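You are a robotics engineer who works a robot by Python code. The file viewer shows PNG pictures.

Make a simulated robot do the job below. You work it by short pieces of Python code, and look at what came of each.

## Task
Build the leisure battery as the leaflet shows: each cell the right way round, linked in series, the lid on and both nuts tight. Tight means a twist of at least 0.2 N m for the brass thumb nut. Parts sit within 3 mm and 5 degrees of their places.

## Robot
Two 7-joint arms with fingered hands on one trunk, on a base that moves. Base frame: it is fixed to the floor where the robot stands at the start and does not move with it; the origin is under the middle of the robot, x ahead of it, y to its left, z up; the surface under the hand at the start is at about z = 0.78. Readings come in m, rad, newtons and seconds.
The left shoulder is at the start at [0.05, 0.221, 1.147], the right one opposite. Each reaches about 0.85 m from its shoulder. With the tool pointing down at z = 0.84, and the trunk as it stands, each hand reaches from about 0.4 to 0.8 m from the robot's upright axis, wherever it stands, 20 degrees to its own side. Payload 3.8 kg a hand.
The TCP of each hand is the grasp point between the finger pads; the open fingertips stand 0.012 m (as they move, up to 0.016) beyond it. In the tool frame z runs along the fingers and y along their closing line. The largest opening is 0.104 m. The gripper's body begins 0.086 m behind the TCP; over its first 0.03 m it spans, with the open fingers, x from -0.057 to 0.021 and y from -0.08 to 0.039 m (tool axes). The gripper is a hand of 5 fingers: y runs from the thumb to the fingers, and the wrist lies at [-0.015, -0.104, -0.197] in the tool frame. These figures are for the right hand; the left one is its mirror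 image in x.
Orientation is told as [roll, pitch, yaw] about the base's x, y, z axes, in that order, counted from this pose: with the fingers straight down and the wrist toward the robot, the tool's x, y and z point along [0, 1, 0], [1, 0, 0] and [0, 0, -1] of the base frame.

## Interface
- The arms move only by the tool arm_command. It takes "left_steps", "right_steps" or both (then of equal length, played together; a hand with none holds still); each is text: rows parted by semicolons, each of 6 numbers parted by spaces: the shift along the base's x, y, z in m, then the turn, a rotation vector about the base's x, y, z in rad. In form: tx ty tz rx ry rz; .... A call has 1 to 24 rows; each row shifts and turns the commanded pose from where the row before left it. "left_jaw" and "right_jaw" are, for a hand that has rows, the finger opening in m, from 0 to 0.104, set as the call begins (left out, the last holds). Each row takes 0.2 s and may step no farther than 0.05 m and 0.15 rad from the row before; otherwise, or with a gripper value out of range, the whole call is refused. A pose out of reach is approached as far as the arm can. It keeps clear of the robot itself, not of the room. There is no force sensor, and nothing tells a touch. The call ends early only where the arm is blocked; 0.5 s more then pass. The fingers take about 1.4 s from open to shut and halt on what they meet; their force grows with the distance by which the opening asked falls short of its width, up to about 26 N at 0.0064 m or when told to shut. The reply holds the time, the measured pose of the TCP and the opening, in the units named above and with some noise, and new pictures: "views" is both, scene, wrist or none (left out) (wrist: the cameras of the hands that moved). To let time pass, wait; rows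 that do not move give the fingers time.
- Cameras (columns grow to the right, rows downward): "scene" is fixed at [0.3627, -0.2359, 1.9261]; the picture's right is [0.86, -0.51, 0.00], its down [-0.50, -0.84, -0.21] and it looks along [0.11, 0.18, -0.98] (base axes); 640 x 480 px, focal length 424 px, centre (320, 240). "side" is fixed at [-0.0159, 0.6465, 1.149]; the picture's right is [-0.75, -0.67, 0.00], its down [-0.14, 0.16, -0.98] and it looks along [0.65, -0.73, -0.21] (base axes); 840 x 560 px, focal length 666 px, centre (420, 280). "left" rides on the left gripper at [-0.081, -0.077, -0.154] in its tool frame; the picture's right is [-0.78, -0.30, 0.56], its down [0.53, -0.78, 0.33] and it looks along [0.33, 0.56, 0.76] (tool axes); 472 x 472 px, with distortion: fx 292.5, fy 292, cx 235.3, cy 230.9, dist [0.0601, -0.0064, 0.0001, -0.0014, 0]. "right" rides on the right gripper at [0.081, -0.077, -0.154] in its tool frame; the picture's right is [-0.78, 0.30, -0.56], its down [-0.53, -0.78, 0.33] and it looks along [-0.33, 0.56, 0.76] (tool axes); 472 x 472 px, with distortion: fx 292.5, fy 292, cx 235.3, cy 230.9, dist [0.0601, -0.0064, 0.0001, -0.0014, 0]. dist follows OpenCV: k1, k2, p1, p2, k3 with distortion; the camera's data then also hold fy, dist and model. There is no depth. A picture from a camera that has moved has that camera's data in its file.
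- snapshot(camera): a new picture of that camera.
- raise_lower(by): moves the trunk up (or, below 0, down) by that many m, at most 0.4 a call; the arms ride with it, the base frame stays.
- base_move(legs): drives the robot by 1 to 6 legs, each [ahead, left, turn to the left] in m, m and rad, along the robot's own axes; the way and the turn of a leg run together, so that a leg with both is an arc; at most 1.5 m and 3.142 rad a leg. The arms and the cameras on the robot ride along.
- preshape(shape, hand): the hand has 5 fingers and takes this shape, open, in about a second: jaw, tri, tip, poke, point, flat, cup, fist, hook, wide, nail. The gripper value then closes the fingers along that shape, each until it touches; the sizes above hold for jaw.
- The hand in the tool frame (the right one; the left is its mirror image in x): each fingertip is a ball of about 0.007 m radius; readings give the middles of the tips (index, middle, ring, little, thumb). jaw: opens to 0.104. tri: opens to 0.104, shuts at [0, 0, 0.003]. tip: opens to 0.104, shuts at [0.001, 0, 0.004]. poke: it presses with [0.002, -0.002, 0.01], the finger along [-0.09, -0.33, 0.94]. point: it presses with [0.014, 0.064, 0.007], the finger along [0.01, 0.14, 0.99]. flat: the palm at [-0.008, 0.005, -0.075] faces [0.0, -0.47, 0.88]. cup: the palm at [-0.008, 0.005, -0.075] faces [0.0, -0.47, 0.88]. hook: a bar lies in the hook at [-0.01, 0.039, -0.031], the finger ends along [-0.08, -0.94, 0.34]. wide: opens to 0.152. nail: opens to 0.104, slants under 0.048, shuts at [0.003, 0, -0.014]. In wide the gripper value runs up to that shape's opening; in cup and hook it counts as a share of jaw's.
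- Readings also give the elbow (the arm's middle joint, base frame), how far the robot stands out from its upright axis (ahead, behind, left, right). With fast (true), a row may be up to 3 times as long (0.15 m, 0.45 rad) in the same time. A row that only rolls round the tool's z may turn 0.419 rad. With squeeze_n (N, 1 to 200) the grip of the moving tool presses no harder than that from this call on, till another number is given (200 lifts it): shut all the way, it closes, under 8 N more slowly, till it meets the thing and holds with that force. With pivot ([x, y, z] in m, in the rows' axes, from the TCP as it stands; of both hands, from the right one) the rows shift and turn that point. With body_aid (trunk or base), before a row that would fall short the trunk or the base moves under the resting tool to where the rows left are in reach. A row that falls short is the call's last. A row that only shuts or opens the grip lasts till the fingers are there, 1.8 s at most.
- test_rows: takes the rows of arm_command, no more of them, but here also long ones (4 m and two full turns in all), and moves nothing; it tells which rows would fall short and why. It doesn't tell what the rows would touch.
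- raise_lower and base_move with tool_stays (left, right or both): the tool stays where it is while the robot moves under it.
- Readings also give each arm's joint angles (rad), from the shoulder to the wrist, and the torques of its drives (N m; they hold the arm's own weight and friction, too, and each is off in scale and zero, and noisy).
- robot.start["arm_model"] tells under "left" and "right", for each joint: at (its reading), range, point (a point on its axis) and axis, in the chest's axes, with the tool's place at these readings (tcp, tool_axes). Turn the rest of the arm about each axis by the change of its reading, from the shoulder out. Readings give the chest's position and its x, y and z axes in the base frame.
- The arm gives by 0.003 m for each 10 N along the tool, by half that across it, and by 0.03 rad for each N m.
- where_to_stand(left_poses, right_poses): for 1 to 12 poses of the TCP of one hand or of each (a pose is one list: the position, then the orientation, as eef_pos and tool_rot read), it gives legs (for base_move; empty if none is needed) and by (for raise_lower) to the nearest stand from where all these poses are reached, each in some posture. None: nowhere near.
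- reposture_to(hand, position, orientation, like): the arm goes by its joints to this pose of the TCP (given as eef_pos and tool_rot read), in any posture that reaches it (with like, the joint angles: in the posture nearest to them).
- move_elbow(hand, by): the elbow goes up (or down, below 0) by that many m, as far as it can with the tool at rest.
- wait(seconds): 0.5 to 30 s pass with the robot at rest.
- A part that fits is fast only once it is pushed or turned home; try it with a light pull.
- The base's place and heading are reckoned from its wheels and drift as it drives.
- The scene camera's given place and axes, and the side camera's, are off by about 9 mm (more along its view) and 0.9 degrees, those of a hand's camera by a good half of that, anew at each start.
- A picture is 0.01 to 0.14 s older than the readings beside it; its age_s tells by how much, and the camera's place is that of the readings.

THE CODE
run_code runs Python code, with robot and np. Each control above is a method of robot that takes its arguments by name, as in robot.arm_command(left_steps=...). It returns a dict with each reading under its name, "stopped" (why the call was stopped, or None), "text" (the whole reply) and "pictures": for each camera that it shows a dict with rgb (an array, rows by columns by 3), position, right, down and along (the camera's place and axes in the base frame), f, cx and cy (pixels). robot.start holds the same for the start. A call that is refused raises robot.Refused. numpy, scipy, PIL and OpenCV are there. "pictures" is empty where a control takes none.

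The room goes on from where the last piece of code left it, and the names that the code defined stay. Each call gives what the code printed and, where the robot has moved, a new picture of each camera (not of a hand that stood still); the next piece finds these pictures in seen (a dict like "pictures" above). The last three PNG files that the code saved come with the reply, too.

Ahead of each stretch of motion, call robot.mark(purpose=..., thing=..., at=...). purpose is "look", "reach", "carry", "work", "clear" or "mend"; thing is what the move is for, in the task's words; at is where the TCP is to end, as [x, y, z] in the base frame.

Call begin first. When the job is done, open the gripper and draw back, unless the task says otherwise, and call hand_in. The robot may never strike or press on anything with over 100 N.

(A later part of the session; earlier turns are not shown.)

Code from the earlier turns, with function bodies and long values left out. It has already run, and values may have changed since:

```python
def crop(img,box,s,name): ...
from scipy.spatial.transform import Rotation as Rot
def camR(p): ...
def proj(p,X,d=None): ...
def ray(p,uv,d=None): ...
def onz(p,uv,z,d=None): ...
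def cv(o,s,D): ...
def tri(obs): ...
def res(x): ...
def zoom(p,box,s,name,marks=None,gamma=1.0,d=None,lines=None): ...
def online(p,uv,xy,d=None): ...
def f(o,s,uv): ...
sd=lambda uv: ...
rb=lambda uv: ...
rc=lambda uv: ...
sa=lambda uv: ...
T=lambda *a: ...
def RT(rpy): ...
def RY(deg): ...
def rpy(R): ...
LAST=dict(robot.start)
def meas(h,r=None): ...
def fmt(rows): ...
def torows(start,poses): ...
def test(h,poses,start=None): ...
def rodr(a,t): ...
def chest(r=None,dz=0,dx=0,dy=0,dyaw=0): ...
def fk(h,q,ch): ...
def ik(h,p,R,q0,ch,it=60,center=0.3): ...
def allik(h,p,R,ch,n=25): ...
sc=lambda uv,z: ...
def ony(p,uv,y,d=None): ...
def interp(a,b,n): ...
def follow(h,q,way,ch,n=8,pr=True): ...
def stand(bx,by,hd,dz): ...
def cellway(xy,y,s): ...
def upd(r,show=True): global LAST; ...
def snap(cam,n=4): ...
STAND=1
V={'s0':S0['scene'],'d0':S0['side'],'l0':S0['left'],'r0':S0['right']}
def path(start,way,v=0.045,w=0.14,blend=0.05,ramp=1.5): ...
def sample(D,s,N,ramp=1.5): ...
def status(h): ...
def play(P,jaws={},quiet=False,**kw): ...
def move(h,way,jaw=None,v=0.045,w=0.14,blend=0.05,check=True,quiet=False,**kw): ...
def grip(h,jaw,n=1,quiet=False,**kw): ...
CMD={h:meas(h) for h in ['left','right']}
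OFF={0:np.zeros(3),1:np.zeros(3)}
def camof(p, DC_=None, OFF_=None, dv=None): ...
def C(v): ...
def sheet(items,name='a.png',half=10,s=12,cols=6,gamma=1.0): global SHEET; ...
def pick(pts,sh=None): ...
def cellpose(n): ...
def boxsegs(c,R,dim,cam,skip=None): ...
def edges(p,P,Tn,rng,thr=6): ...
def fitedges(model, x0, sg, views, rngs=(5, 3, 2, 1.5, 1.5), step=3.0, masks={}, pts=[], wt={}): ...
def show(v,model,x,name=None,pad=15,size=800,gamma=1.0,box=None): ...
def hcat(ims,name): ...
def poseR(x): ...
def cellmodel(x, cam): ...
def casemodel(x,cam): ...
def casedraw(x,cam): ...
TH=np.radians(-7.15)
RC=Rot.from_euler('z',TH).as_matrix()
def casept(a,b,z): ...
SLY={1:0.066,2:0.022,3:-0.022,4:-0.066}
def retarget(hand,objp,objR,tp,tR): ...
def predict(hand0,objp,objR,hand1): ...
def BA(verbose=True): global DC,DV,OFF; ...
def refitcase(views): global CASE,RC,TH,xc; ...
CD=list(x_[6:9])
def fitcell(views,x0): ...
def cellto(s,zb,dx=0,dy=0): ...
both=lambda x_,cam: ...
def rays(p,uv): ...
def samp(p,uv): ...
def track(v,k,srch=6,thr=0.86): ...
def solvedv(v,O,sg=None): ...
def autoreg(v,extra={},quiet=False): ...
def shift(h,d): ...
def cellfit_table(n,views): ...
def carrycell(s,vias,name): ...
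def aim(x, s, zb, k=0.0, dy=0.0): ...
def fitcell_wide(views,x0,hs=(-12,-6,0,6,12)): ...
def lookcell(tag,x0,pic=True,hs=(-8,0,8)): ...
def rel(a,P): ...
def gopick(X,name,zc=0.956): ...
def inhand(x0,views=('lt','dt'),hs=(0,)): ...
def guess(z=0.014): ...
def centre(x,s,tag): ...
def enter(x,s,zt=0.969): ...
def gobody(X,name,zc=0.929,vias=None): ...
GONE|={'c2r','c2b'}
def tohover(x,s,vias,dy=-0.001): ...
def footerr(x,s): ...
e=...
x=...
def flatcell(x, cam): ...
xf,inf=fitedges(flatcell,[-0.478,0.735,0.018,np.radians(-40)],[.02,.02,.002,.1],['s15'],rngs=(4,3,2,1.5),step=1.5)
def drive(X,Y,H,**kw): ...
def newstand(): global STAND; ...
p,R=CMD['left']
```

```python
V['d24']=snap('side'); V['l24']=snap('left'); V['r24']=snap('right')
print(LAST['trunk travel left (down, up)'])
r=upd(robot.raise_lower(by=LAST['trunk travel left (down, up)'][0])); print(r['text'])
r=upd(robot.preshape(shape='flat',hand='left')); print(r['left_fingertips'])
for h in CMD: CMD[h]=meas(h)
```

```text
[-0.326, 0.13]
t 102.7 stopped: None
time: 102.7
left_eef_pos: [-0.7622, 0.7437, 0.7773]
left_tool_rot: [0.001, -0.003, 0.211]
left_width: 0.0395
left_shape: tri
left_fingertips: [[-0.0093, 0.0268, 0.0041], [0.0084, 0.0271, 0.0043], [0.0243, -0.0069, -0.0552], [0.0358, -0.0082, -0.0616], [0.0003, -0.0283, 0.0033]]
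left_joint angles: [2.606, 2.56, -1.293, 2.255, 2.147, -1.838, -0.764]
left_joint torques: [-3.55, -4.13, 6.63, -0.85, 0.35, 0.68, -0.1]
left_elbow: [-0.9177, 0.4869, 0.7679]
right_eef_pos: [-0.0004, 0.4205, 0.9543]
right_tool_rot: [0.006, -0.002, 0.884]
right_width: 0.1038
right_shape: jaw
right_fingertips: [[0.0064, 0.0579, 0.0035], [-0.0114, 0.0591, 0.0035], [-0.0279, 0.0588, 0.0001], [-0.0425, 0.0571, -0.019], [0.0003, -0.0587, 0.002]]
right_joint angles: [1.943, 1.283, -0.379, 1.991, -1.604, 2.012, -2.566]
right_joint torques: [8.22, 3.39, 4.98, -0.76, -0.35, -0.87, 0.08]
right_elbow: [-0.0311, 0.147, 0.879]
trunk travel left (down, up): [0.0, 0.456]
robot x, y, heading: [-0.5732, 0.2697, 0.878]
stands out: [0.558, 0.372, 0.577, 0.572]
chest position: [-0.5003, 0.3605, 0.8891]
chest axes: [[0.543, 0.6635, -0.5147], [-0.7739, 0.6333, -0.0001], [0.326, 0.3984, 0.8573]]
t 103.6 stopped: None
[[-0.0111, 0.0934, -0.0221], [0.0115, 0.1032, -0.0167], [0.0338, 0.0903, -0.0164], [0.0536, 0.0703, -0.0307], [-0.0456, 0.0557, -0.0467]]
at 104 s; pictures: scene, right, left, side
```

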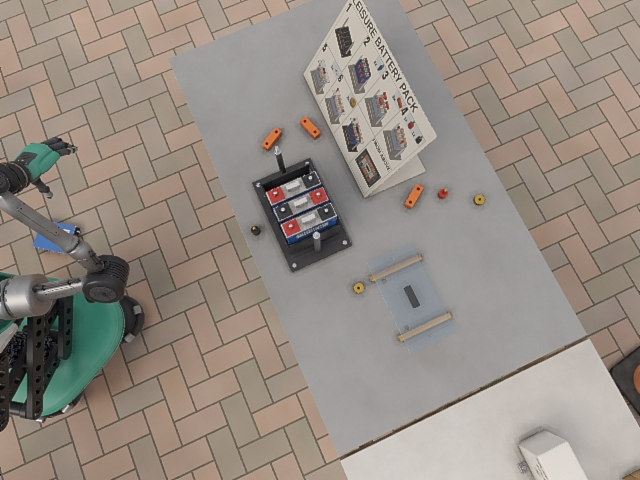

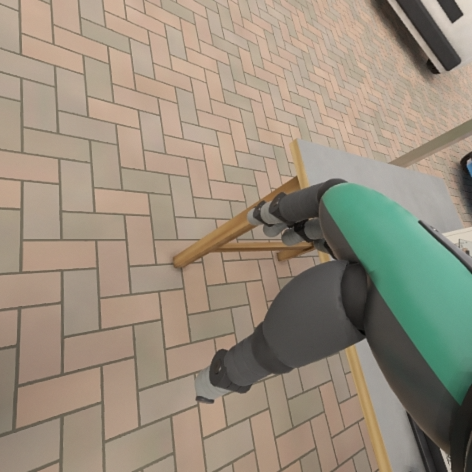

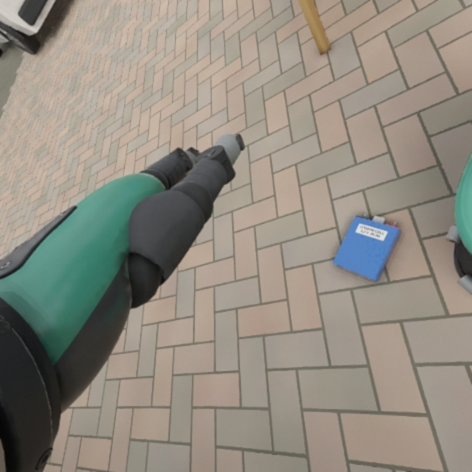

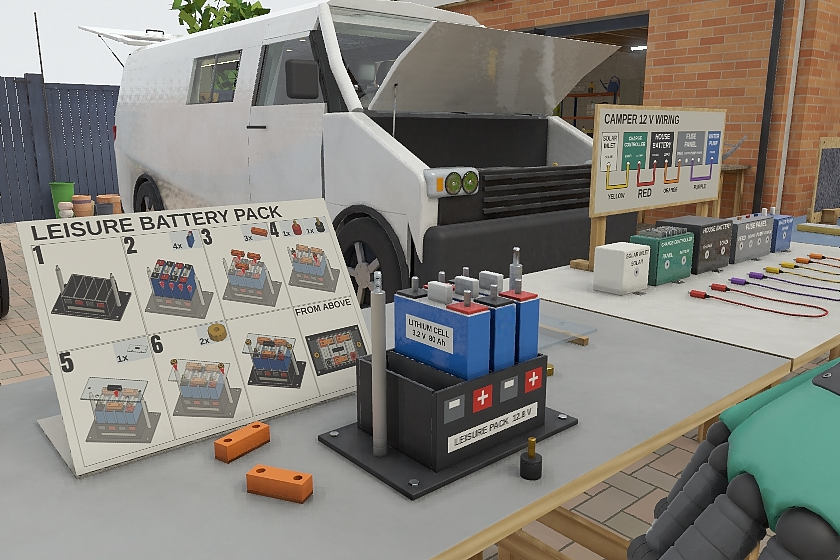

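```python
bx,by,bh=LAST['robot x, y, heading']; RB=Rot.from_euler('z',bh).as_matrix()
def torel(P): return RB.T@(np.array(P)-[bx,by,0])
for z in [0.1,0.2,0.3]: print(z,[torel(onz(C('s24'),uv,z))[:2].round(3).tolist() for uv in [(20,277),(60,276),(95,284),(120,305),(124,330),(100,368),(70,402),(35,417),(143,315),(130,296),(128,342)]])
ch=chest(); x_,Q_,pts,_=fk('left',LAST['left_joint angles'],ch); print(x_,meas('left')[0],'shoulder',torel(pts[1]),'wrist in tool',Q_.T@(pts[5]-x_))
q=np.array(LAST['left_joint angles']); 
for j4 in [0.035,0.1,0.2,0.3]:
    q[3]=j4; pts=fk('left',q,ch)[2]; print(j4,np.linalg.norm(pts[5]-pts[1]))
zoom(V['s24'],(0,200,170,430),5,'a.png',gamma=0.7)
V['l25']=snap('left'); zoom(V['l25'],(300,150,472,330),5,'b.png',gamma=0.7)
```

```text
0.1 [[0.216, 0.285], [0.245, 0.113], [0.232, -0.046], [0.159, -0.175], [0.059, -0.216], [-0.106, -0.152], [-0.255, -0.062], [-0.332, 0.066], [0.132, -0.282], [0.203, -0.209], [0.013, -0.244]]
0.2 [[0.215, 0.212], [0.243, 0.05], [0.231, -0.101], [0.162, -0.222], [0.067, -0.261], [-0.089, -0.201], [-0.23, -0.115], [-0.302, 0.005], [0.136, -0.324], [0.203, -0.254], [0.024, -0.288]]
0.3 [[0.215, 0.139], [0.24, -0.014], [0.229, -0.156], [0.165, -0.27], [0.076, -0.307], [-0.072, -0.25], [-0.204, -0.169], [-0.273, -0.056], [0.14, -0.366], [0.203, -0.3], [0.035, -0.332]]
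[-0.7628  0.7426  0.7777] [-0.7622  0.7418  0.7759] shoulder [0.1494 0.2232 0.8686] wrist in tool [ 0.015  -0.1044 -0.1972]
0.035 0.6208289430079706
0.1 0.6220738200435655
0.2 0.6227101005276761
0.3 0.6217950648684702
at 104 s; pictures: a.png, b.png
```

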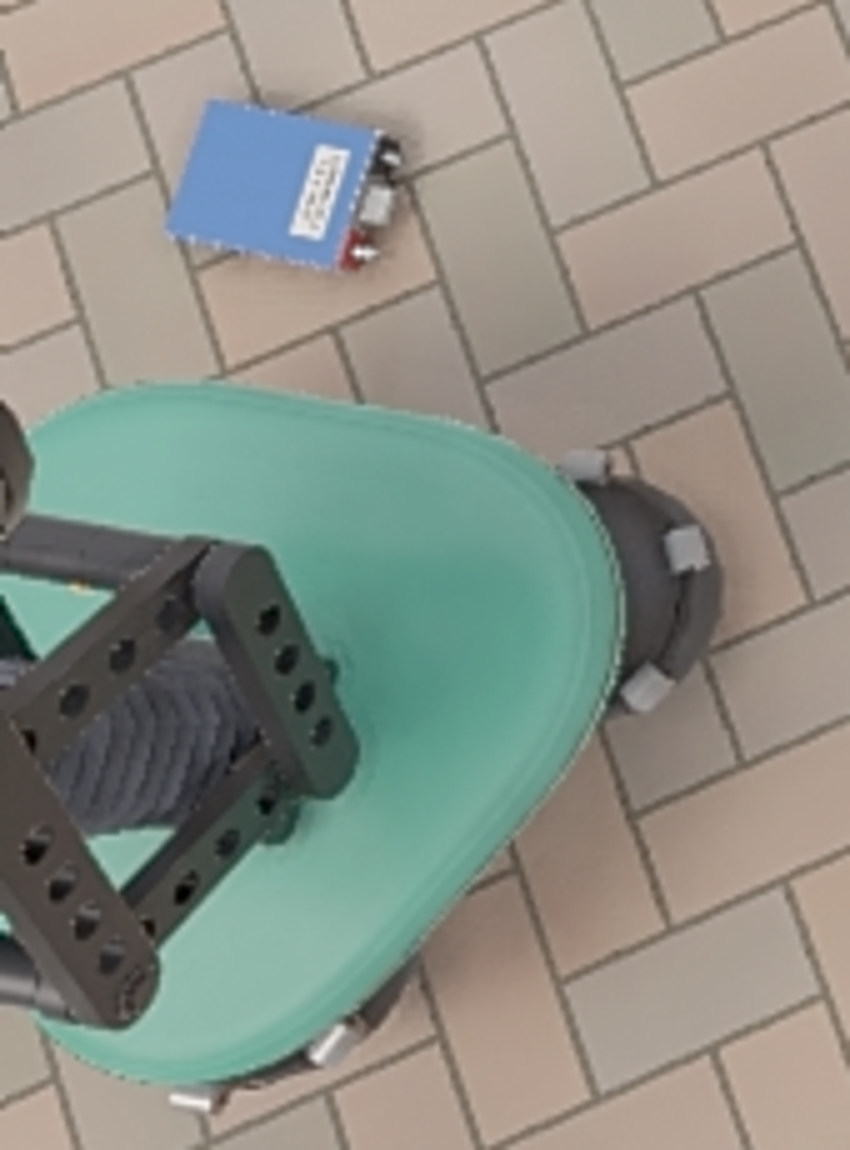

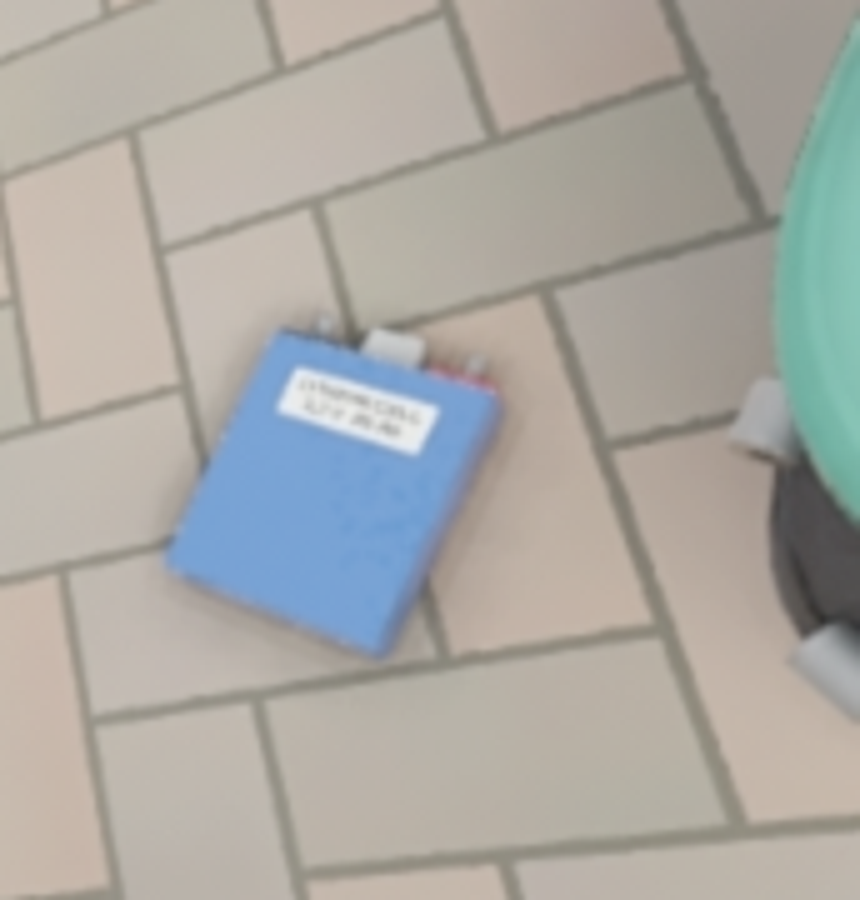

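```python
TIP=np.array([0.0025,0.059,0.0037])
def scoop(F,udeg,phi,roll=0,tip=TIP):
    # F: middle between the index and middle ball centres; u: push direction; phi: lean of the tool z toward u
    u=np.array([np.cos(np.radians(udeg)),np.sin(np.radians(udeg)),0]); R=RY(udeg+180)
    R=Rot.from_rotvec(np.cross(u,[0,0,1])*np.radians(phi)).as_matrix()@R
    R=Rot.from_rotvec(u*np.radians(roll)).as_matrix()@R
    return np.array(F)-R@tip,R
def W_(r): return RB@np.array(r)+[bx,by,0]
print(scoop([0,0,0],0,49)[1])
H=np.degrees(bh)
for r,ur in [((0.19,0.365),98),((0.19,0.35),98),((0.2,0.346),60),((0.17,0.37),98),((0.32,0.22),0)]:
    p,R=scoop(W_([*r,0.008]),H+ur,47)
    s=allik('left',p,R,ch,14)
    print(r,ur,'wrist dist %.4f'%np.linalg.norm(p+R@[0.015,-0.1044,-0.1972]-fk('left',LAST['left_joint angles'],ch)[2][1]))
    for q,m,el in s[:4]: print('    ',q.round(2),round(m,2),torel(el).round(2))
    print('   ',test('left',[(p+[0,0,0.3],R),(p,R)]).split('\n')[0])
xf=fitedges(flatcell,xf,[.03,.03,.02,.1],['l25'],rngs=(12,8,5,3,2,1.5),step=2); print(xf); xf=xf[0]
show('l25',flatcell,xf,'a.png',size=500)
```

```text
[[-0.     -0.6561  0.7547]
 [-1.      0.      0.    ]
 [-0.     -0.7547 -0.6561]]
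(0.19, 0.365) 98 wrist dist 0.6165
     [ 0.58  0.42 -1.32  0.48  0.44 -0.27 -0.54] 0.44 [0.17 0.32 0.59]
     [ 0.39  0.26 -0.31  0.48  0.13 -0.34 -1.22] 0.44 [0.14 0.29 0.58]
     [ 0.4   0.1   0.33  0.48 -0.1  -0.34 -1.66] 0.44 [0.14 0.26 0.58]
     [ 0.69 -0.07  1.76  0.48  2.61  0.23  0.43] 0.25 [0.19 0.23 0.58]
    left hand would fall short: row 1, 2 (row 1: joint 2, 6 at its end (1 is at the shoulder); short by 0.406 m and 1.03 rad; another posture of the arm reaches the last pose; with body_aid the robot looks for a place from which the rows are in reach)
(0.19, 0.35) 98 wrist dist 0.6140
     [ 0.56  0.42 -1.3   0.53  0.36 -0.32 -0.48] 0.49 [0.16 0.32 0.59]
     [ 0.37  0.24 -0.3   0.53  0.06 -0.37 -1.16] 0.49 [0.13 0.28 0.58]
     [ 0.37  0.07  0.32  0.53 -0.16 -0.36 -1.6 ] 0.47 [0.13 0.25 0.58]
     [ 0.65 -0.13  1.6   0.53  2.65  0.25  0.56] 0.21 [0.18 0.22 0.58]
    left hand would fall short: row 1, 2 (row 1: joint 2, 6 at its end (1 is at the shoulder); short by 0.408 m and 1.03 rad; another posture of the arm reaches the last pose; with body_aid the robot looks for a place from which the rows are in reach)
(0.2, 0.346) 60 wrist dist 0.6117
     [ 0.44  0.39 -0.94  0.57 -0.07 -0.27 -1.05] 0.53 [0.14 0.31 0.59]
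     [ 0.33  0.24 -0.31  0.57 -0.06 -0.26 -1.68] 0.53 [0.12 0.28 0.58]
     [ 0.72 -0.14  1.93  0.57  0.07 -0.26  2.18] 0.26 [0.19 0.21 0.58]
    left hand would fall short: row 1, 2 (row 1: joint 2, 6 at its end (1 is at the shoulder); short by 0.405 m and 1.518 rad; another posture of the arm reaches the last pose; with body_aid the robot looks for a place from which the rows are in reach)
(0.17, 0.37) 98 wrist dist 0.6158
     [ 0.54  0.44 -1.33  0.49  0.35 -0.25 -0.44] 0.46 [0.16 0.32 0.59]
     [ 0.36  0.28 -0.34  0.49  0.14 -0.31 -1.19] 0.46 [0.12 0.29 0.58]
     [ 0.35  0.12  0.29  0.49 -0.03 -0.32 -1.67] 0.46 [0.12 0.27 0.58]
     [ 0.8   0.02  2.42  0.49 -0.36 -0.18  2.74] 0.14 [0.2  0.25 0.58]
    left hand would fall short: row 1, 2 (row 1: joint 2, 6 at its end (1 is at the shoulder); short by 0.409 m and 1.03 rad; another posture of the arm reaches the last pose; with body_aid the robot looks for a place from which the rows are in reach)
(0.32, 0.22) 0 wrist dist 0.6192
     [ 0.74  0.19 -1.45  0.4   0.19 -0.23 -1.88] 0.37 [0.21 0.25 0.58]
     [ 0.74 -0.24  1.49  0.4  -0.28 -0.18  1.92] 0.16 [0.21 0.18 0.58]
    left hand would fall short: row 1, 2 (row 1: joint 2, 6 at its end (1 is at the shoulder); short by 0.46 m and 2.356 rad; another posture of the arm reaches the last pose; with body_aid the robot looks for a place from which the rows are in reach)
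(array([-0.501 ,  0.738 ,  0.0299, -0.7262]), {'n': {'l25': (149, 108, 0.27)}, 'sd': array([0.0009, 0.0004, 0.0023, 0.0041])})
at 104 s; pictures: scene, side, a.png
```

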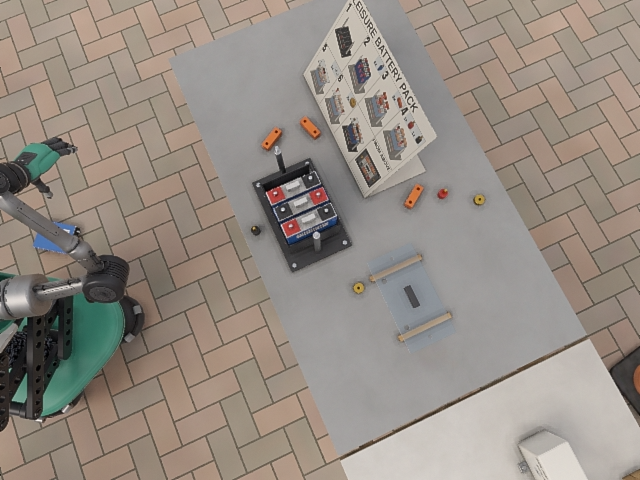

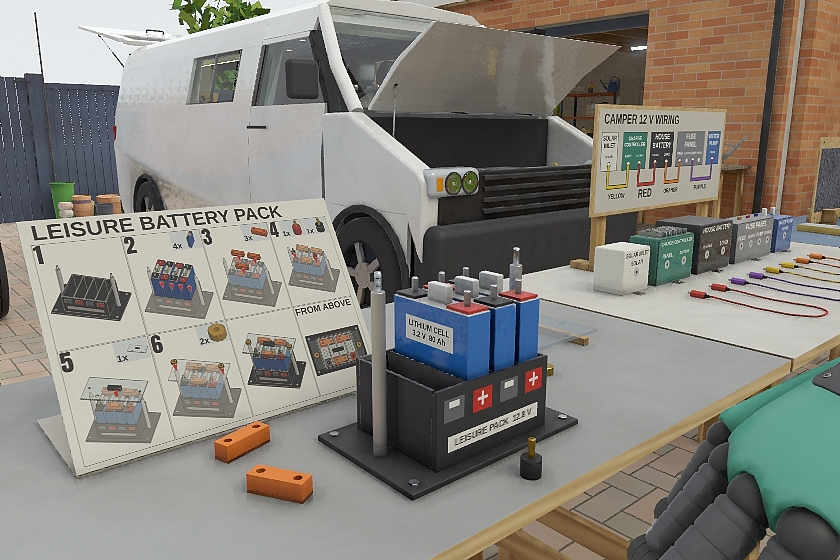

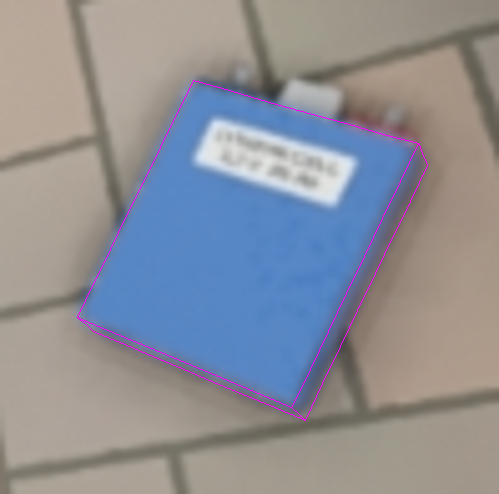

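```python
def legs_to(pts):
    x,y,h=LAST['robot x, y, heading']; L=[]
    for X,Y,H in pts:
        d=(np.radians(H)-h+np.pi)%(2*np.pi)-np.pi; a=h+d/2
        v=np.array([[np.cos(a),np.sin(a)],[-np.sin(a),np.cos(a)]])@[X-x,Y-y]/np.sinc(d/2/np.pi); L.append([float(v[0]),float(v[1]),float(d)]); x,y,h=X,Y,h+d
    return L
def drive(pts,**kw):
    global bx,by,bh,RB
    r=upd(robot.base_move(legs=legs_to(pts),**kw)); print(r['robot x, y, heading'],r['stands out']); newstand()
    bx,by,bh=LAST['robot x, y, heading']; RB=Rot.from_euler('z',bh).as_matrix(); return r
robot.mark(purpose='mend',thing='fallen cell',at=[-0.432,0.675,0.05])
drive([(-0.44,0.232,42),(-0.346,0.272,40)])
upd(robot.preshape(shape='jaw',hand='left')); CMD['left']=meas('left')
V['l26']=snap('left'); V['s26']=snap('scene')
xf,inf=fitedges(flatcell,[-0.504,0.739,0.018,-0.726],[.03,.03,.0005,.1],['l26'],rngs=(12,8,5,3,2,1.5),step=2); print(xf,inf['n'])
show('l26',flatcell,xf,'a.png',size=500,pad=50)
a=np.array([np.cos(xf[3]),np.sin(xf[3]),0]); Fc=xf[:3]+0.096*a; print(Fc,torel(Fc)); U=np.degrees(xf[3])+180
p,R=scoop([*(Fc[:2]+0.0*a[:2]),0.16],U,35); ch=chest()
q,e,m,pts=ik('left',p,R,[0.4,0.9,-1.2,1.4,0.4,-0.5,-0.5],ch); print(q,e,m,torel(pts[3]))
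q0=np.array(LAST['left_joint angles'])
for t in np.linspace(0,1,9): print(torel(fk('left',q0+(q-q0)*t,ch)[0]).round(2),end=' ')
```

```text
t 106.2 stopped: None
[-0.3491, 0.2727, 0.708] [0.56, 0.357, 0.576, 0.573]
t 107.1 stopped: None
[-0.4949  0.7376  0.0264 -0.7234] {'l26': (141, 139, 0.09)}
[-0.4229  0.6741  0.0264] [0.2049 0.3529 0.0264]
[ 0.3319  1.1332 -1.1292  1.5777  0.4597 -0.4488 -0.4604] 2.6784527699607335e-16 0.935577861414788 [0.1357 0.474  0.7216]
[0.25 0.44 0.78] [0.29 0.5  0.77] [0.35 0.55 0.74] [0.4  0.58 0.68] [0.43 0.59 0.6 ] [0.44 0.58 0.5 ] [0.41 0.54 0.38] [0.33 0.48 0.27] [0.2 0.4 0.2]
at 107 s; pictures: scene, right, left, side, a.png
```

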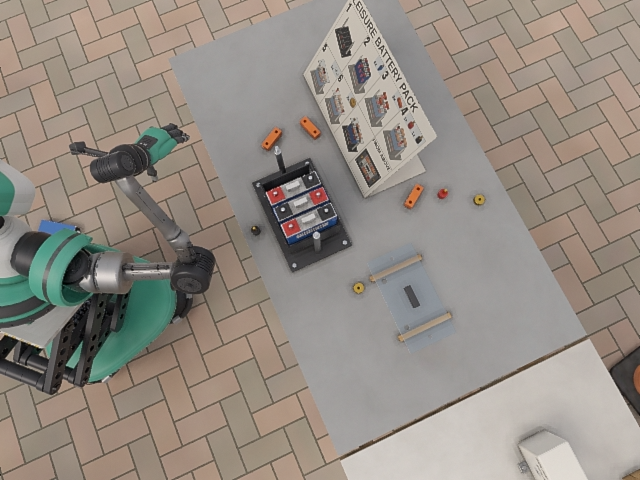

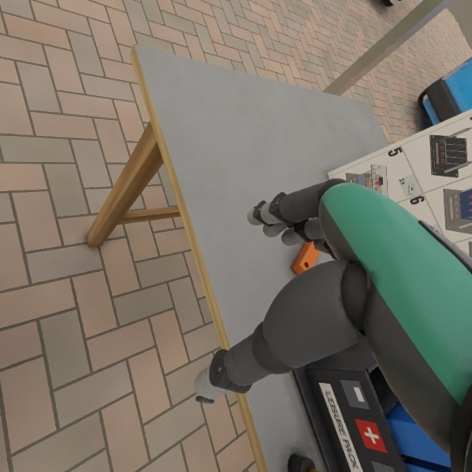

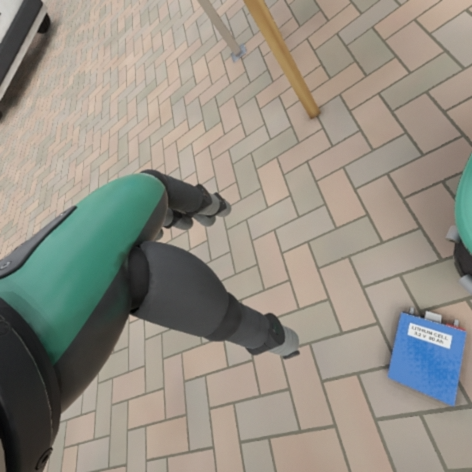

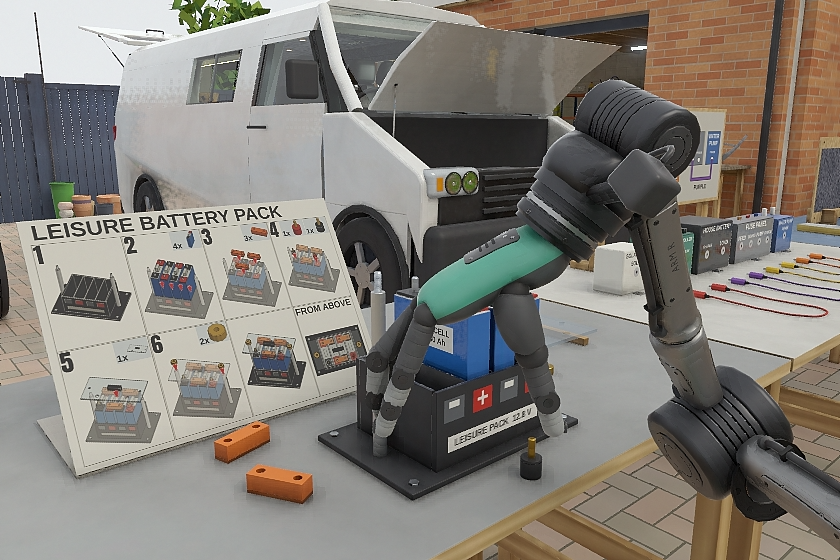

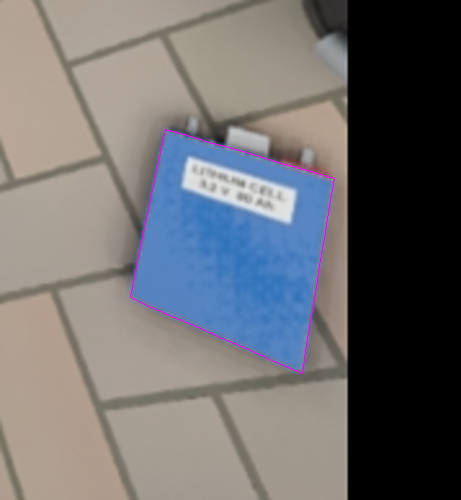

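```python
way=[(W_([0.24,0.46,0.5]),scoop([0,0,0],U+15,5)[1]),(p,R)]
D,s,N=path(CMD['left'],way,blend=0.15); P=sample(D,s,N); t=test('left',P); print(N,t)
if 'short' not in t.split('\n')[0]:
    play({'left':P},{'left':0.104})
    V['l27']=snap('left')
```

```text
15 left hand would fall short: row 2, 3, 4, 5, 6, 7, 8, 9, 10, 11, 12, 13, 14, 15 (row 2: joint 2, 6 at its end (1 is at the shoulder); short by 0.031 m and 0.052 rad; another posture of the arm reaches the last pose; with body_aid the robot looks for a place from which the rows are in reach)
left fingertips at the last pose, as now bent (base frame): [[-0.428, 0.667, 0.16], [-0.416, 0.68, 0.158], [-0.4, 0.688, 0.161], [-0.385, 0.696, 0.18], [-0.499, 0.726, 0.223]]
at 107 s; pictures: scene, side
```

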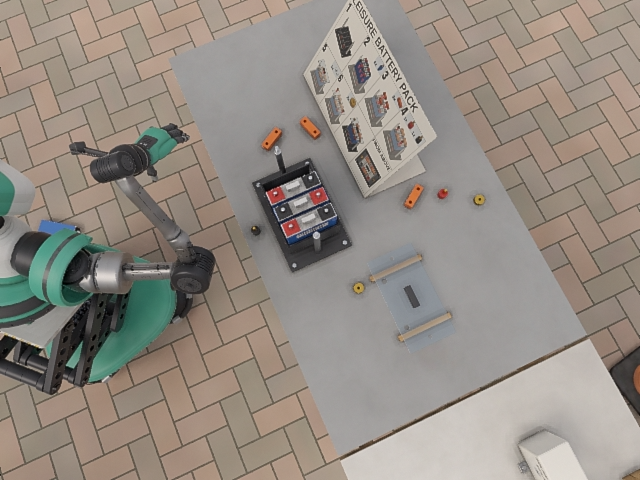

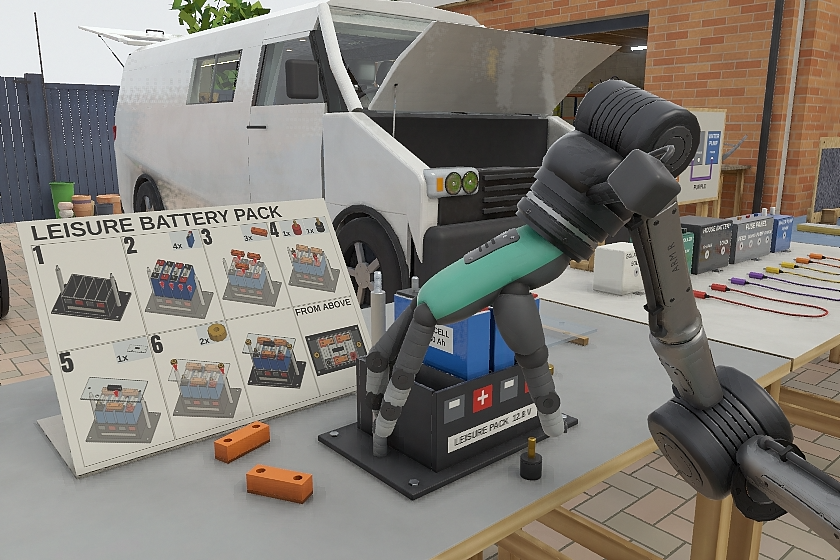

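```python
def repost(h,p,R,like):
    r=upd(robot.reposture_to(hand=h,position=[float(v) for v in p],orientation=[float(v) for v in rpy(R)],like=[float(v) for v in like])); CMD[h]=(np.array(p),R); status(h); return r
try:
    repost('left',p,R,q)
except robot.Refused as e:
    print('refused',e)
    qm=(q0+q)/2; pm,Rm,_,_=fk('left',qm,ch)
    repost('left',pm,Rm,qm); repost('left',p,R,q)
V['l27']=snap('left'); print(LAST['chest position'],LAST['trunk travel left (down, up)'])
xf,inf=fitedges(flatcell,xf,[.03,.03,.02,.1],['l27'],rngs=(20,12,8,5,3,2,1.5),step=2); print(xf,inf)
show('l27',flatcell,xf,'a.png',size=700,pad=50)
```

```text
t 112.1 stopped: None
left pos [-0.4618  0.7021  0.1951] rpy [ -0.23  35.01 -41.48] err mm [-2.6 -0.7 -1.8] deg [-0.14  0.13  0.1 ] w 0.104 
   q [0.316, 1.127, -1.115, 1.569, 0.464, -0.443, -0.473] tq [1.92, 7.93, 2.12, 0.71, -0.15, 0.26, -0.22] elbow [-0.5554, 0.7169, 0.7191]
[-0.2573, 0.3508, 0.8896] [0.001, 0.458]
[-0.4941  0.7384  0.0217 -0.7251] {'n': {'l27': (261, 248, 0.13)}, 'sd': array([0.0001, 0.0001, 0.0002, 0.0011])}
at 112 s; pictures: scene, left, side, a.png
```

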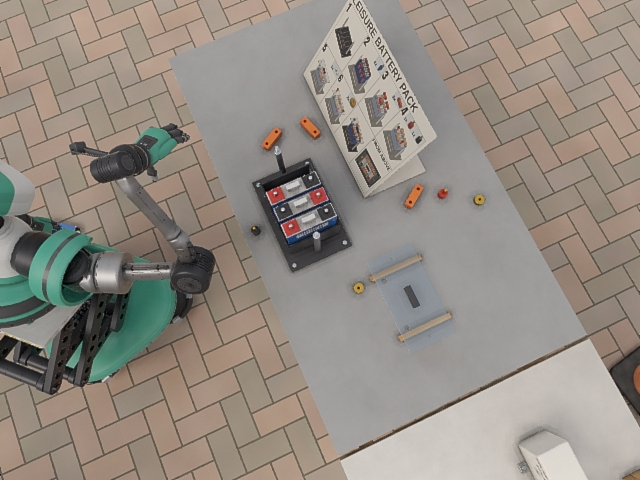

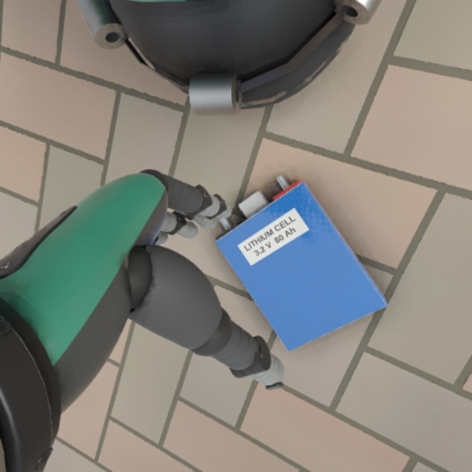

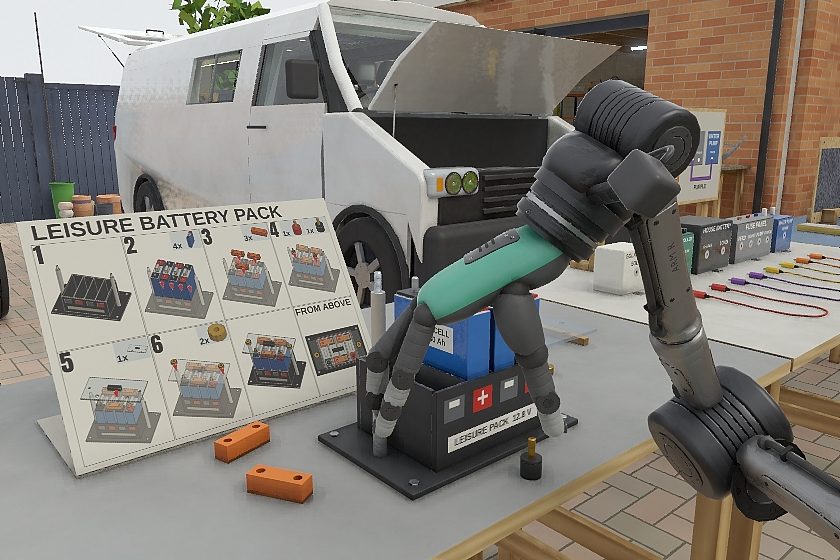

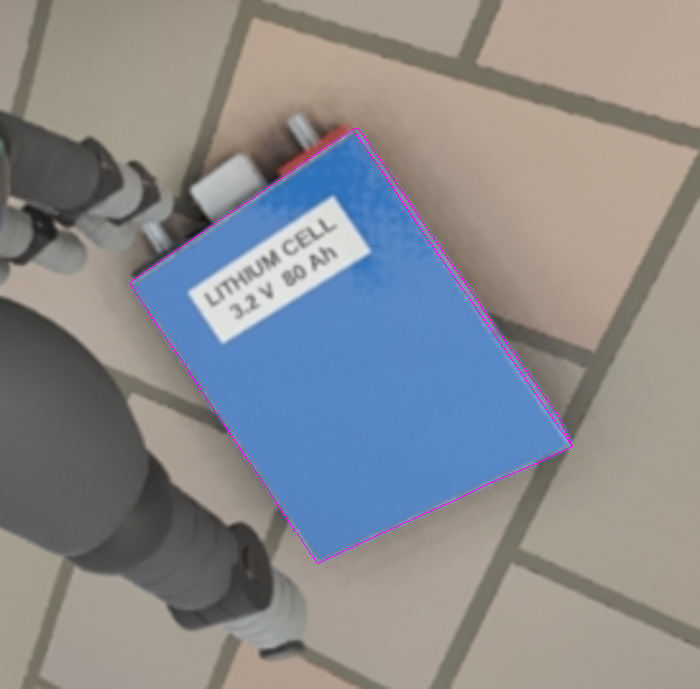

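```python
CD0=list(CD); CD=[0.130,0.036,0.165]
xf,inf=fitedges(flatcell,xf,[.03,.03,.02,.1],['l27'],rngs=(3,2,1.5),step=2); print(xf,inf['n'])
a=np.array([np.cos(xf[3]),np.sin(xf[3]),0]); U=np.degrees(xf[3])+180; c0=np.r_[xf[:2],0]
for z in [0.1,0.06]: print([((onz(C('l27'),uv,z)-c0)@a).round(3) for uv in [(215,114),(270,107),(160,80)]])
print('tab tip',[((onz(C('l27'),f((0,0),1,uv),0.024)-c0)@a).round(4) for uv in [(239,204),(259,191)]])
OFFS=meas('left')[0]-CMD['left'][0]
way=[scoop(c0+0.122*a+[0,0,0.06],U,45),scoop(c0+0.122*a+[0,0,0.02],U,47)]
print(test('left',way+[scoop(c0+0.122*a+[0,0,0.006],U,47),scoop(c0+0.095*a+[0,0,0.006],U,47)]))
move('left',way,v=0.03)
V['l28']=snap('left')
xf,inf=fitedges(flatcell,xf,[.03,.03,.02,.1],['l28'],rngs=(8,5,3,2,1.5),step=2); print(xf,inf)
tp,tR=meas('left'); FT=tp+np.array(LAST['left_fingertips'])@tR.T
a=np.array([np.cos(xf[3]),np.sin(xf[3]),0]); l=np.cross([0,0,1],a); print([[round(float((P-xf[:3])@a),4),round(float((P-xf[:3])@l),4),round(float(P[2]-xf[2]+0.018),4)] for P in FT])
show('l28',flatcell,xf,'a.png',size=800,pad=60)
```

```text
[-0.494   0.7393  0.019  -0.7252] {'l27': (261, 245, 0.13)}
[np.float64(0.18), np.float64(0.152), np.float64(0.24)]
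[np.float64(0.196), np.float64(0.163), np.float64(0.265)]
tab tip [np.float64(0.1047), np.float64(0.1033)]
every row is in reach
left fingertips at the last pose, as now bent (base frame): [[-0.43, 0.668, 0.003], [-0.42, 0.681, 0.002], [-0.406, 0.691, 0.004], [-0.387, 0.695, 0.02], [-0.486, 0.726, 0.091]]
t 114.6 rows 7
left pos [-0.4354  0.6782  0.0633] rpy [ -0.52  46.87 -41.71] err mm [-2.9 -3.2 -2.4] deg [-0.35  0.14  0.22] w 0.104 
   q [0.504, 0.463, -1.134, 0.696, 0.276, -0.442, -0.527] tq [2.08, 3.62, 1.92, -0.52, -0.18, 0.07, -0.15] elbow [-0.4397, 0.6221, 0.5971]
[-0.492   0.7366  0.0175 -0.7199] {'n': {'l28': (299, 214, 0.33)}, 'sd': array([0.0001, 0.0001, 0.0002, 0.0009])}
[[0.1192, -0.0122, 0.0185], [0.1182, 0.0038, 0.0181], [0.1218, 0.0207, 0.02], [0.133, 0.0354, 0.0364], [0.0382, -0.0059, 0.1061]]
at 115 s; pictures: scene, left, side, a.png
```

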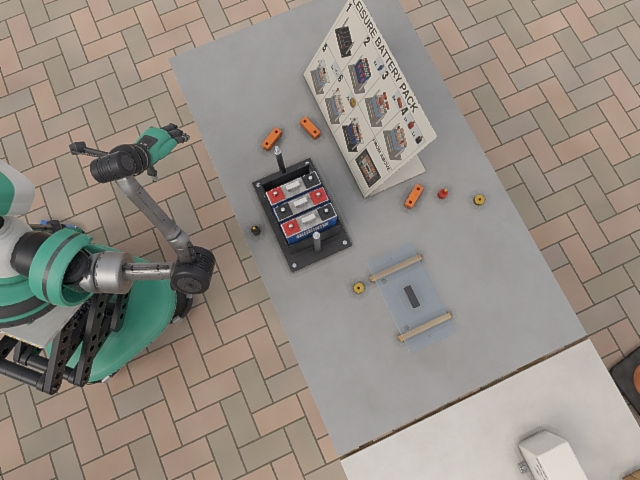

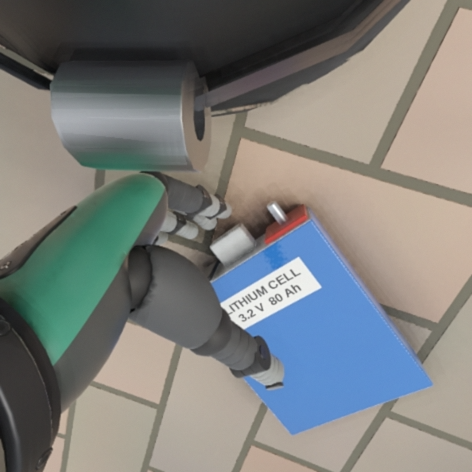

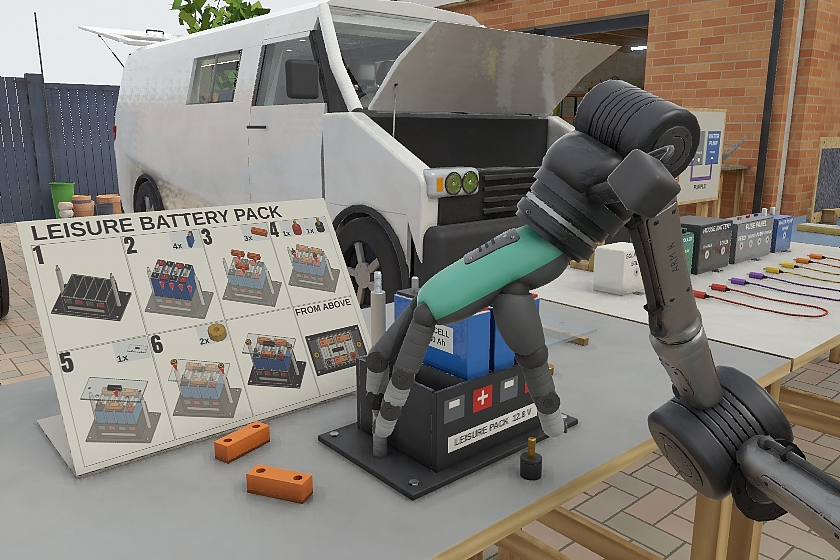

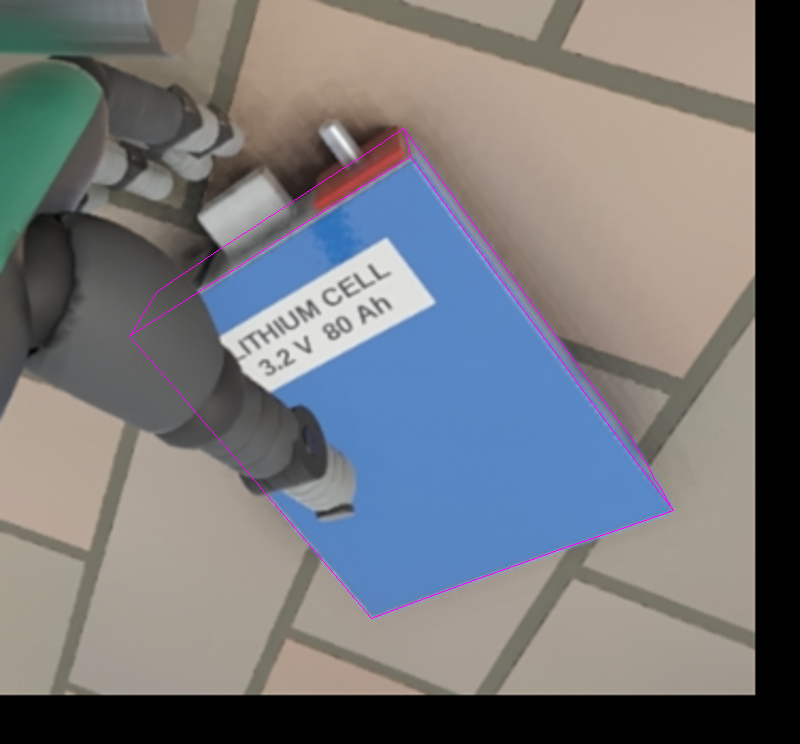

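```python
U=np.degrees(xf[3])+180; c0=np.r_[xf[:2],0]; Z=np.array([0,0,1.])
corr=(CMD['left'][0]+CMD['left'][1]@TIP)-((FT[0]+FT[1])/2-[0,0,xf[2]-0.018]); print(corr)
O=c0-0.0825*a
def arc(al,aa=0.177,nn=0.0055,phi=None):
    t=np.radians(al); A=a*np.cos(t)+Z*np.sin(t); Nn=-a*np.sin(t)+Z*np.cos(t)
    F=O+aa*A+nn*Nn; F[2]=max(F[2],0.0072)
    return scoop(F+corr,U,47-0.45*al if phi is None else phi)
way=[arc(0,0.2005),arc(0,0.177)]
move('left',way,v=0.008,blend=0.003)
V['l29']=snap('left',2)
move('left',[arc(5),arc(10),arc(15),arc(20)],v=0.012)
def tiltcell(x,cam):
    # x: pivot edge middle x,y,z; heading; raise angle; roll
    Rz=Rot.from_euler('z',x[3]).as_matrix(); Q=Rz@Rot.from_euler('y',-x[4]).as_matrix()@Rot.from_euler('x',x[5]).as_matrix()
    A,L,Nn=Q.T; return boxsegs(x[:3]+A*CD[2]/2+Nn*CD[1]/2,np.array([L,Nn,A]).T,CD,cam)
def looktilt(v,al,x0=None):
    best=None
    for t in al:
        x,inf=fitedges(tiltcell,[*(O if x0 is None else x0[:3]),xf[3],np.radians(t),0],[.01,.01,.002,.05,.1,.02],[v],rngs=(10,6,3,2,1.5),step=3); s=inf['n'][v][1]
        if best is None or s>best[0]: best=(s,x,inf)
    x=best[1]; tp,tR=V[v]['tool']; FT=tp+np.array(LAST['left_fingertips'])@tR.T
    Q=Rot.from_euler('z',x[3]).as_matrix()@Rot.from_euler('y',-x[4]).as_matrix()@Rot.from_euler('x',x[5]).as_matrix()
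    print(v,'pivot',x[:3]-O,'deg',np.degrees(x[3:]).round(1),best[2]['n'],'tips (along,lat,normal)',((FT-x[:3])@Q).round(4).tolist()); return x
V['l30']=snap('left',2); xt=looktilt('l30',[0,10,20])
hcat([zoom(V['l29'],(140,140,340,340),3,None),show('l30',tiltcell,xt,size=700,pad=60)],'a.png')
```

```text
[0.0028 0.0032 0.0017]
t 116.2 rows 6
left pos [-0.441   0.6911  0.0524] rpy [ -0.86  44.   -41.65] err mm [ 7.  -9.3 -2.2] deg [-2.44 -1.85  0.2 ] w 0.1014 
   q [0.552, 0.421, -1.166, 0.529, 0.531, -0.305, -0.761] tq [0.4, 11.9, 1.31, -6.13, -1.1, -1.42, -0.42] elbow [-0.4253, 0.6207, 0.5933]
t 118.0 rows 7
left pos [-0.464   0.7122  0.1034] rpy [ -0.46  37.93 -41.25] err mm [-1.5 -0.9 -3.2] deg [-0.32  0.19  0.27] w 0.102 
   q [0.45, 0.782, -1.173, 1.025, 0.627, -0.335, -0.74] tq [1.38, 7.4, 2.55, -0.56, -0.25, 0.05, -0.15] elbow [-0.5037, 0.6761, 0.6396]
l30 pivot [0.0021 0.0004 0.0032] deg [-43.1  23.9   3.9] {'l30': (242, 208, 0.14)} tips (along,lat,normal) [[0.1739, -0.0026, -0.0082], [0.1725, 0.0137, -0.0108], [0.1758, 0.0307, -0.0108], [0.1904, 0.0467, 0.0013], [0.1183, 0.0076, 0.0954]]
at 118 s; pictures: scene, left, side, a.png
```

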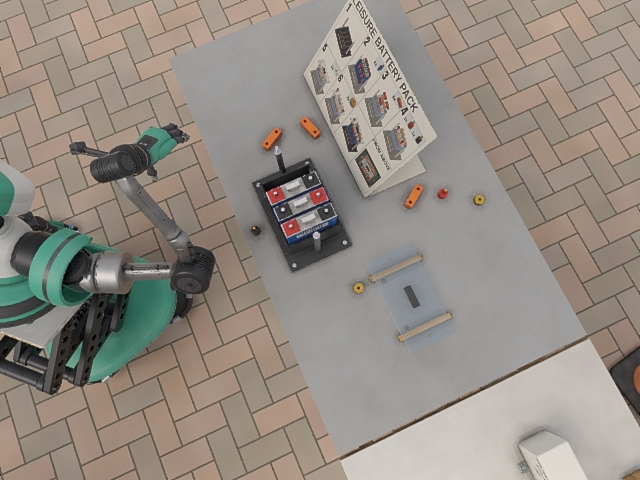

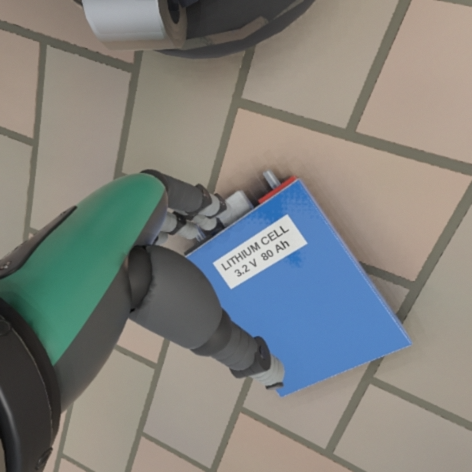

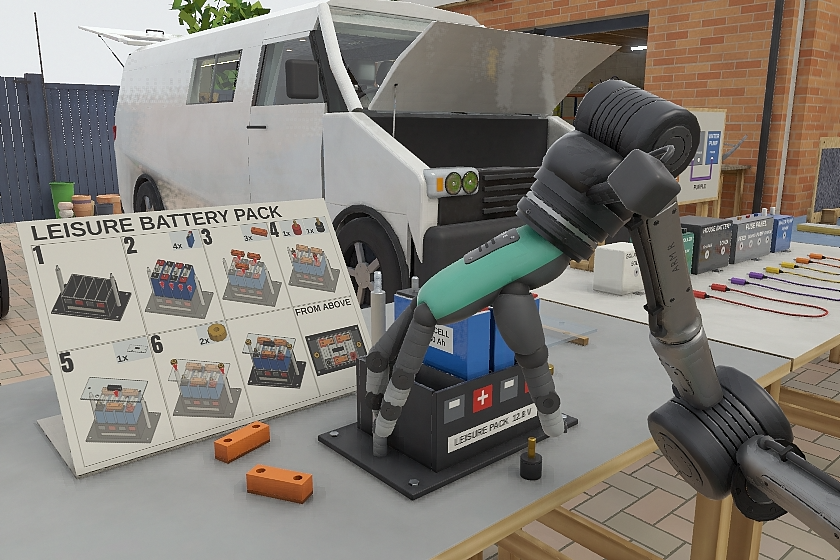

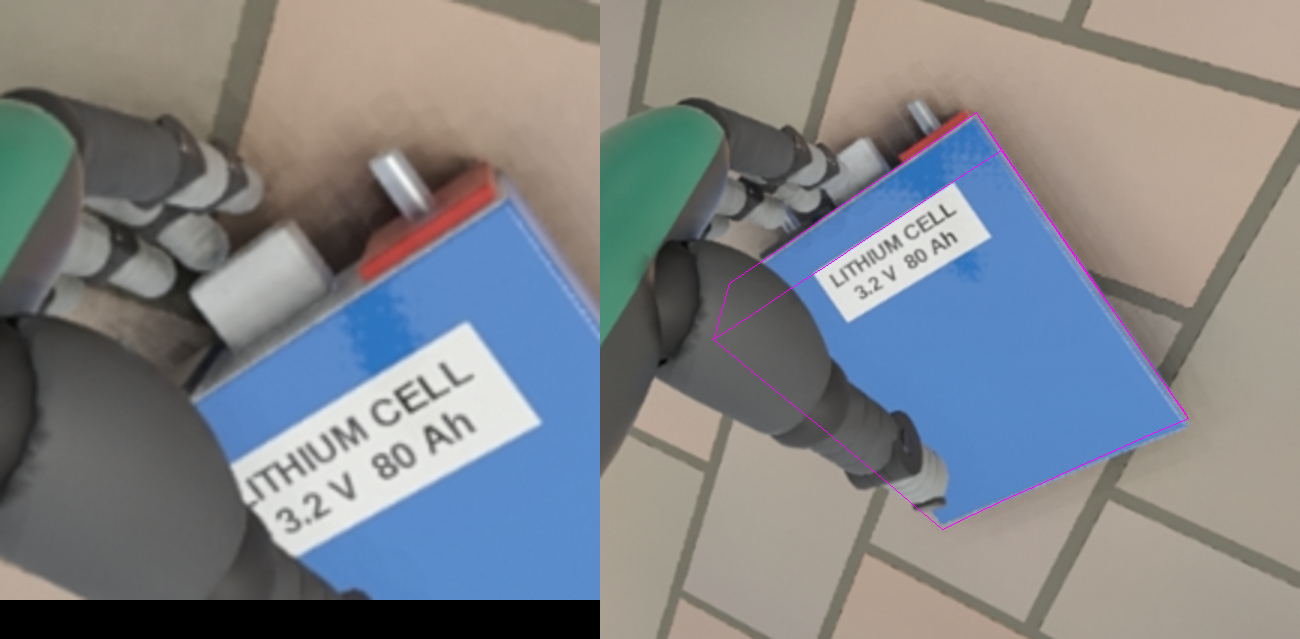

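```python
for v in ['l29','l30']:
    x_,inf=fitedges(flatcell,xf,[.03,.03,.02,.1],[v],rngs=(10,8,5,3,2,1.5),step=2); print(v,x_,inf['n'])
    tp,tR=V[v]['tool']; ft_=np.array([[-0.0058,0.0578,0.0035],[0.011,0.0592,0.0046],[0.0277,0.0602,-0.0003],[0.0434,0.0564,-0.0191],[0.0001,-0.0583,0.0031]]); FT=tp+ft_@tR.T
    print([[round(float((P-x_[:3])@a+0.0825),4),round(float((P-x_[:3])@l),4),round(float(P[2]-x_[2]+0.018),4)] for P in FT])
    if v=='l29': FT29=FT; x29=x_
print(LAST['left_fingertips'])
def tabmodel(x,cam):
    a=np.array([np.cos(x[3]),np.sin(x[3]),0]); R=np.array([np.cross([0,0,1],a),[0,0,1],a]).T
    return boxsegs(x[:3]+a*0.0935,R,[0.032,0.012,0.022],cam)
p_=C('l29'); L=[proj(p_,np.linspace(A,B,2)) for A,B,vis in tabmodel(x29,p_['position']) if vis]
hcat([zoom(V['l29'],(160,170,280,290),6,None,marks=proj(p_,FT29),lines=L,gamma=0.7),zoom(V['l28'],(160,170,280,290),6,None,gamma=0.7)],'a.png')
```

```text
l29 [-0.4922  0.7385  0.0187 -0.7214] {'l29': (309, 233, 0.21)}
[[0.1914, -0.008, 0.0091], [0.1915, 0.0088, 0.0072], [0.1956, 0.0255, 0.0098], [0.2059, 0.0414, 0.0258], [0.1081, -0.0015, 0.09]]
l30 [-0.4973  0.7446  0.0024 -0.7246] {'l30': (204, 159, 0.22)}
[[0.1724, -0.0082, 0.0807], [0.1727, 0.0086, 0.0789], [0.1764, 0.0253, 0.0821], [0.1849, 0.0412, 0.0991], [0.081, -0.0023, 0.1524]]
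[[-0.0057, 0.0576, 0.0027], [0.0107, 0.0587, 0.0041], [0.0276, 0.0597, 0.0002], [0.0423, 0.0553, -0.0193], [0.0004, -0.0602, 0.0024]]
at 118 s; pictures: a.png
```

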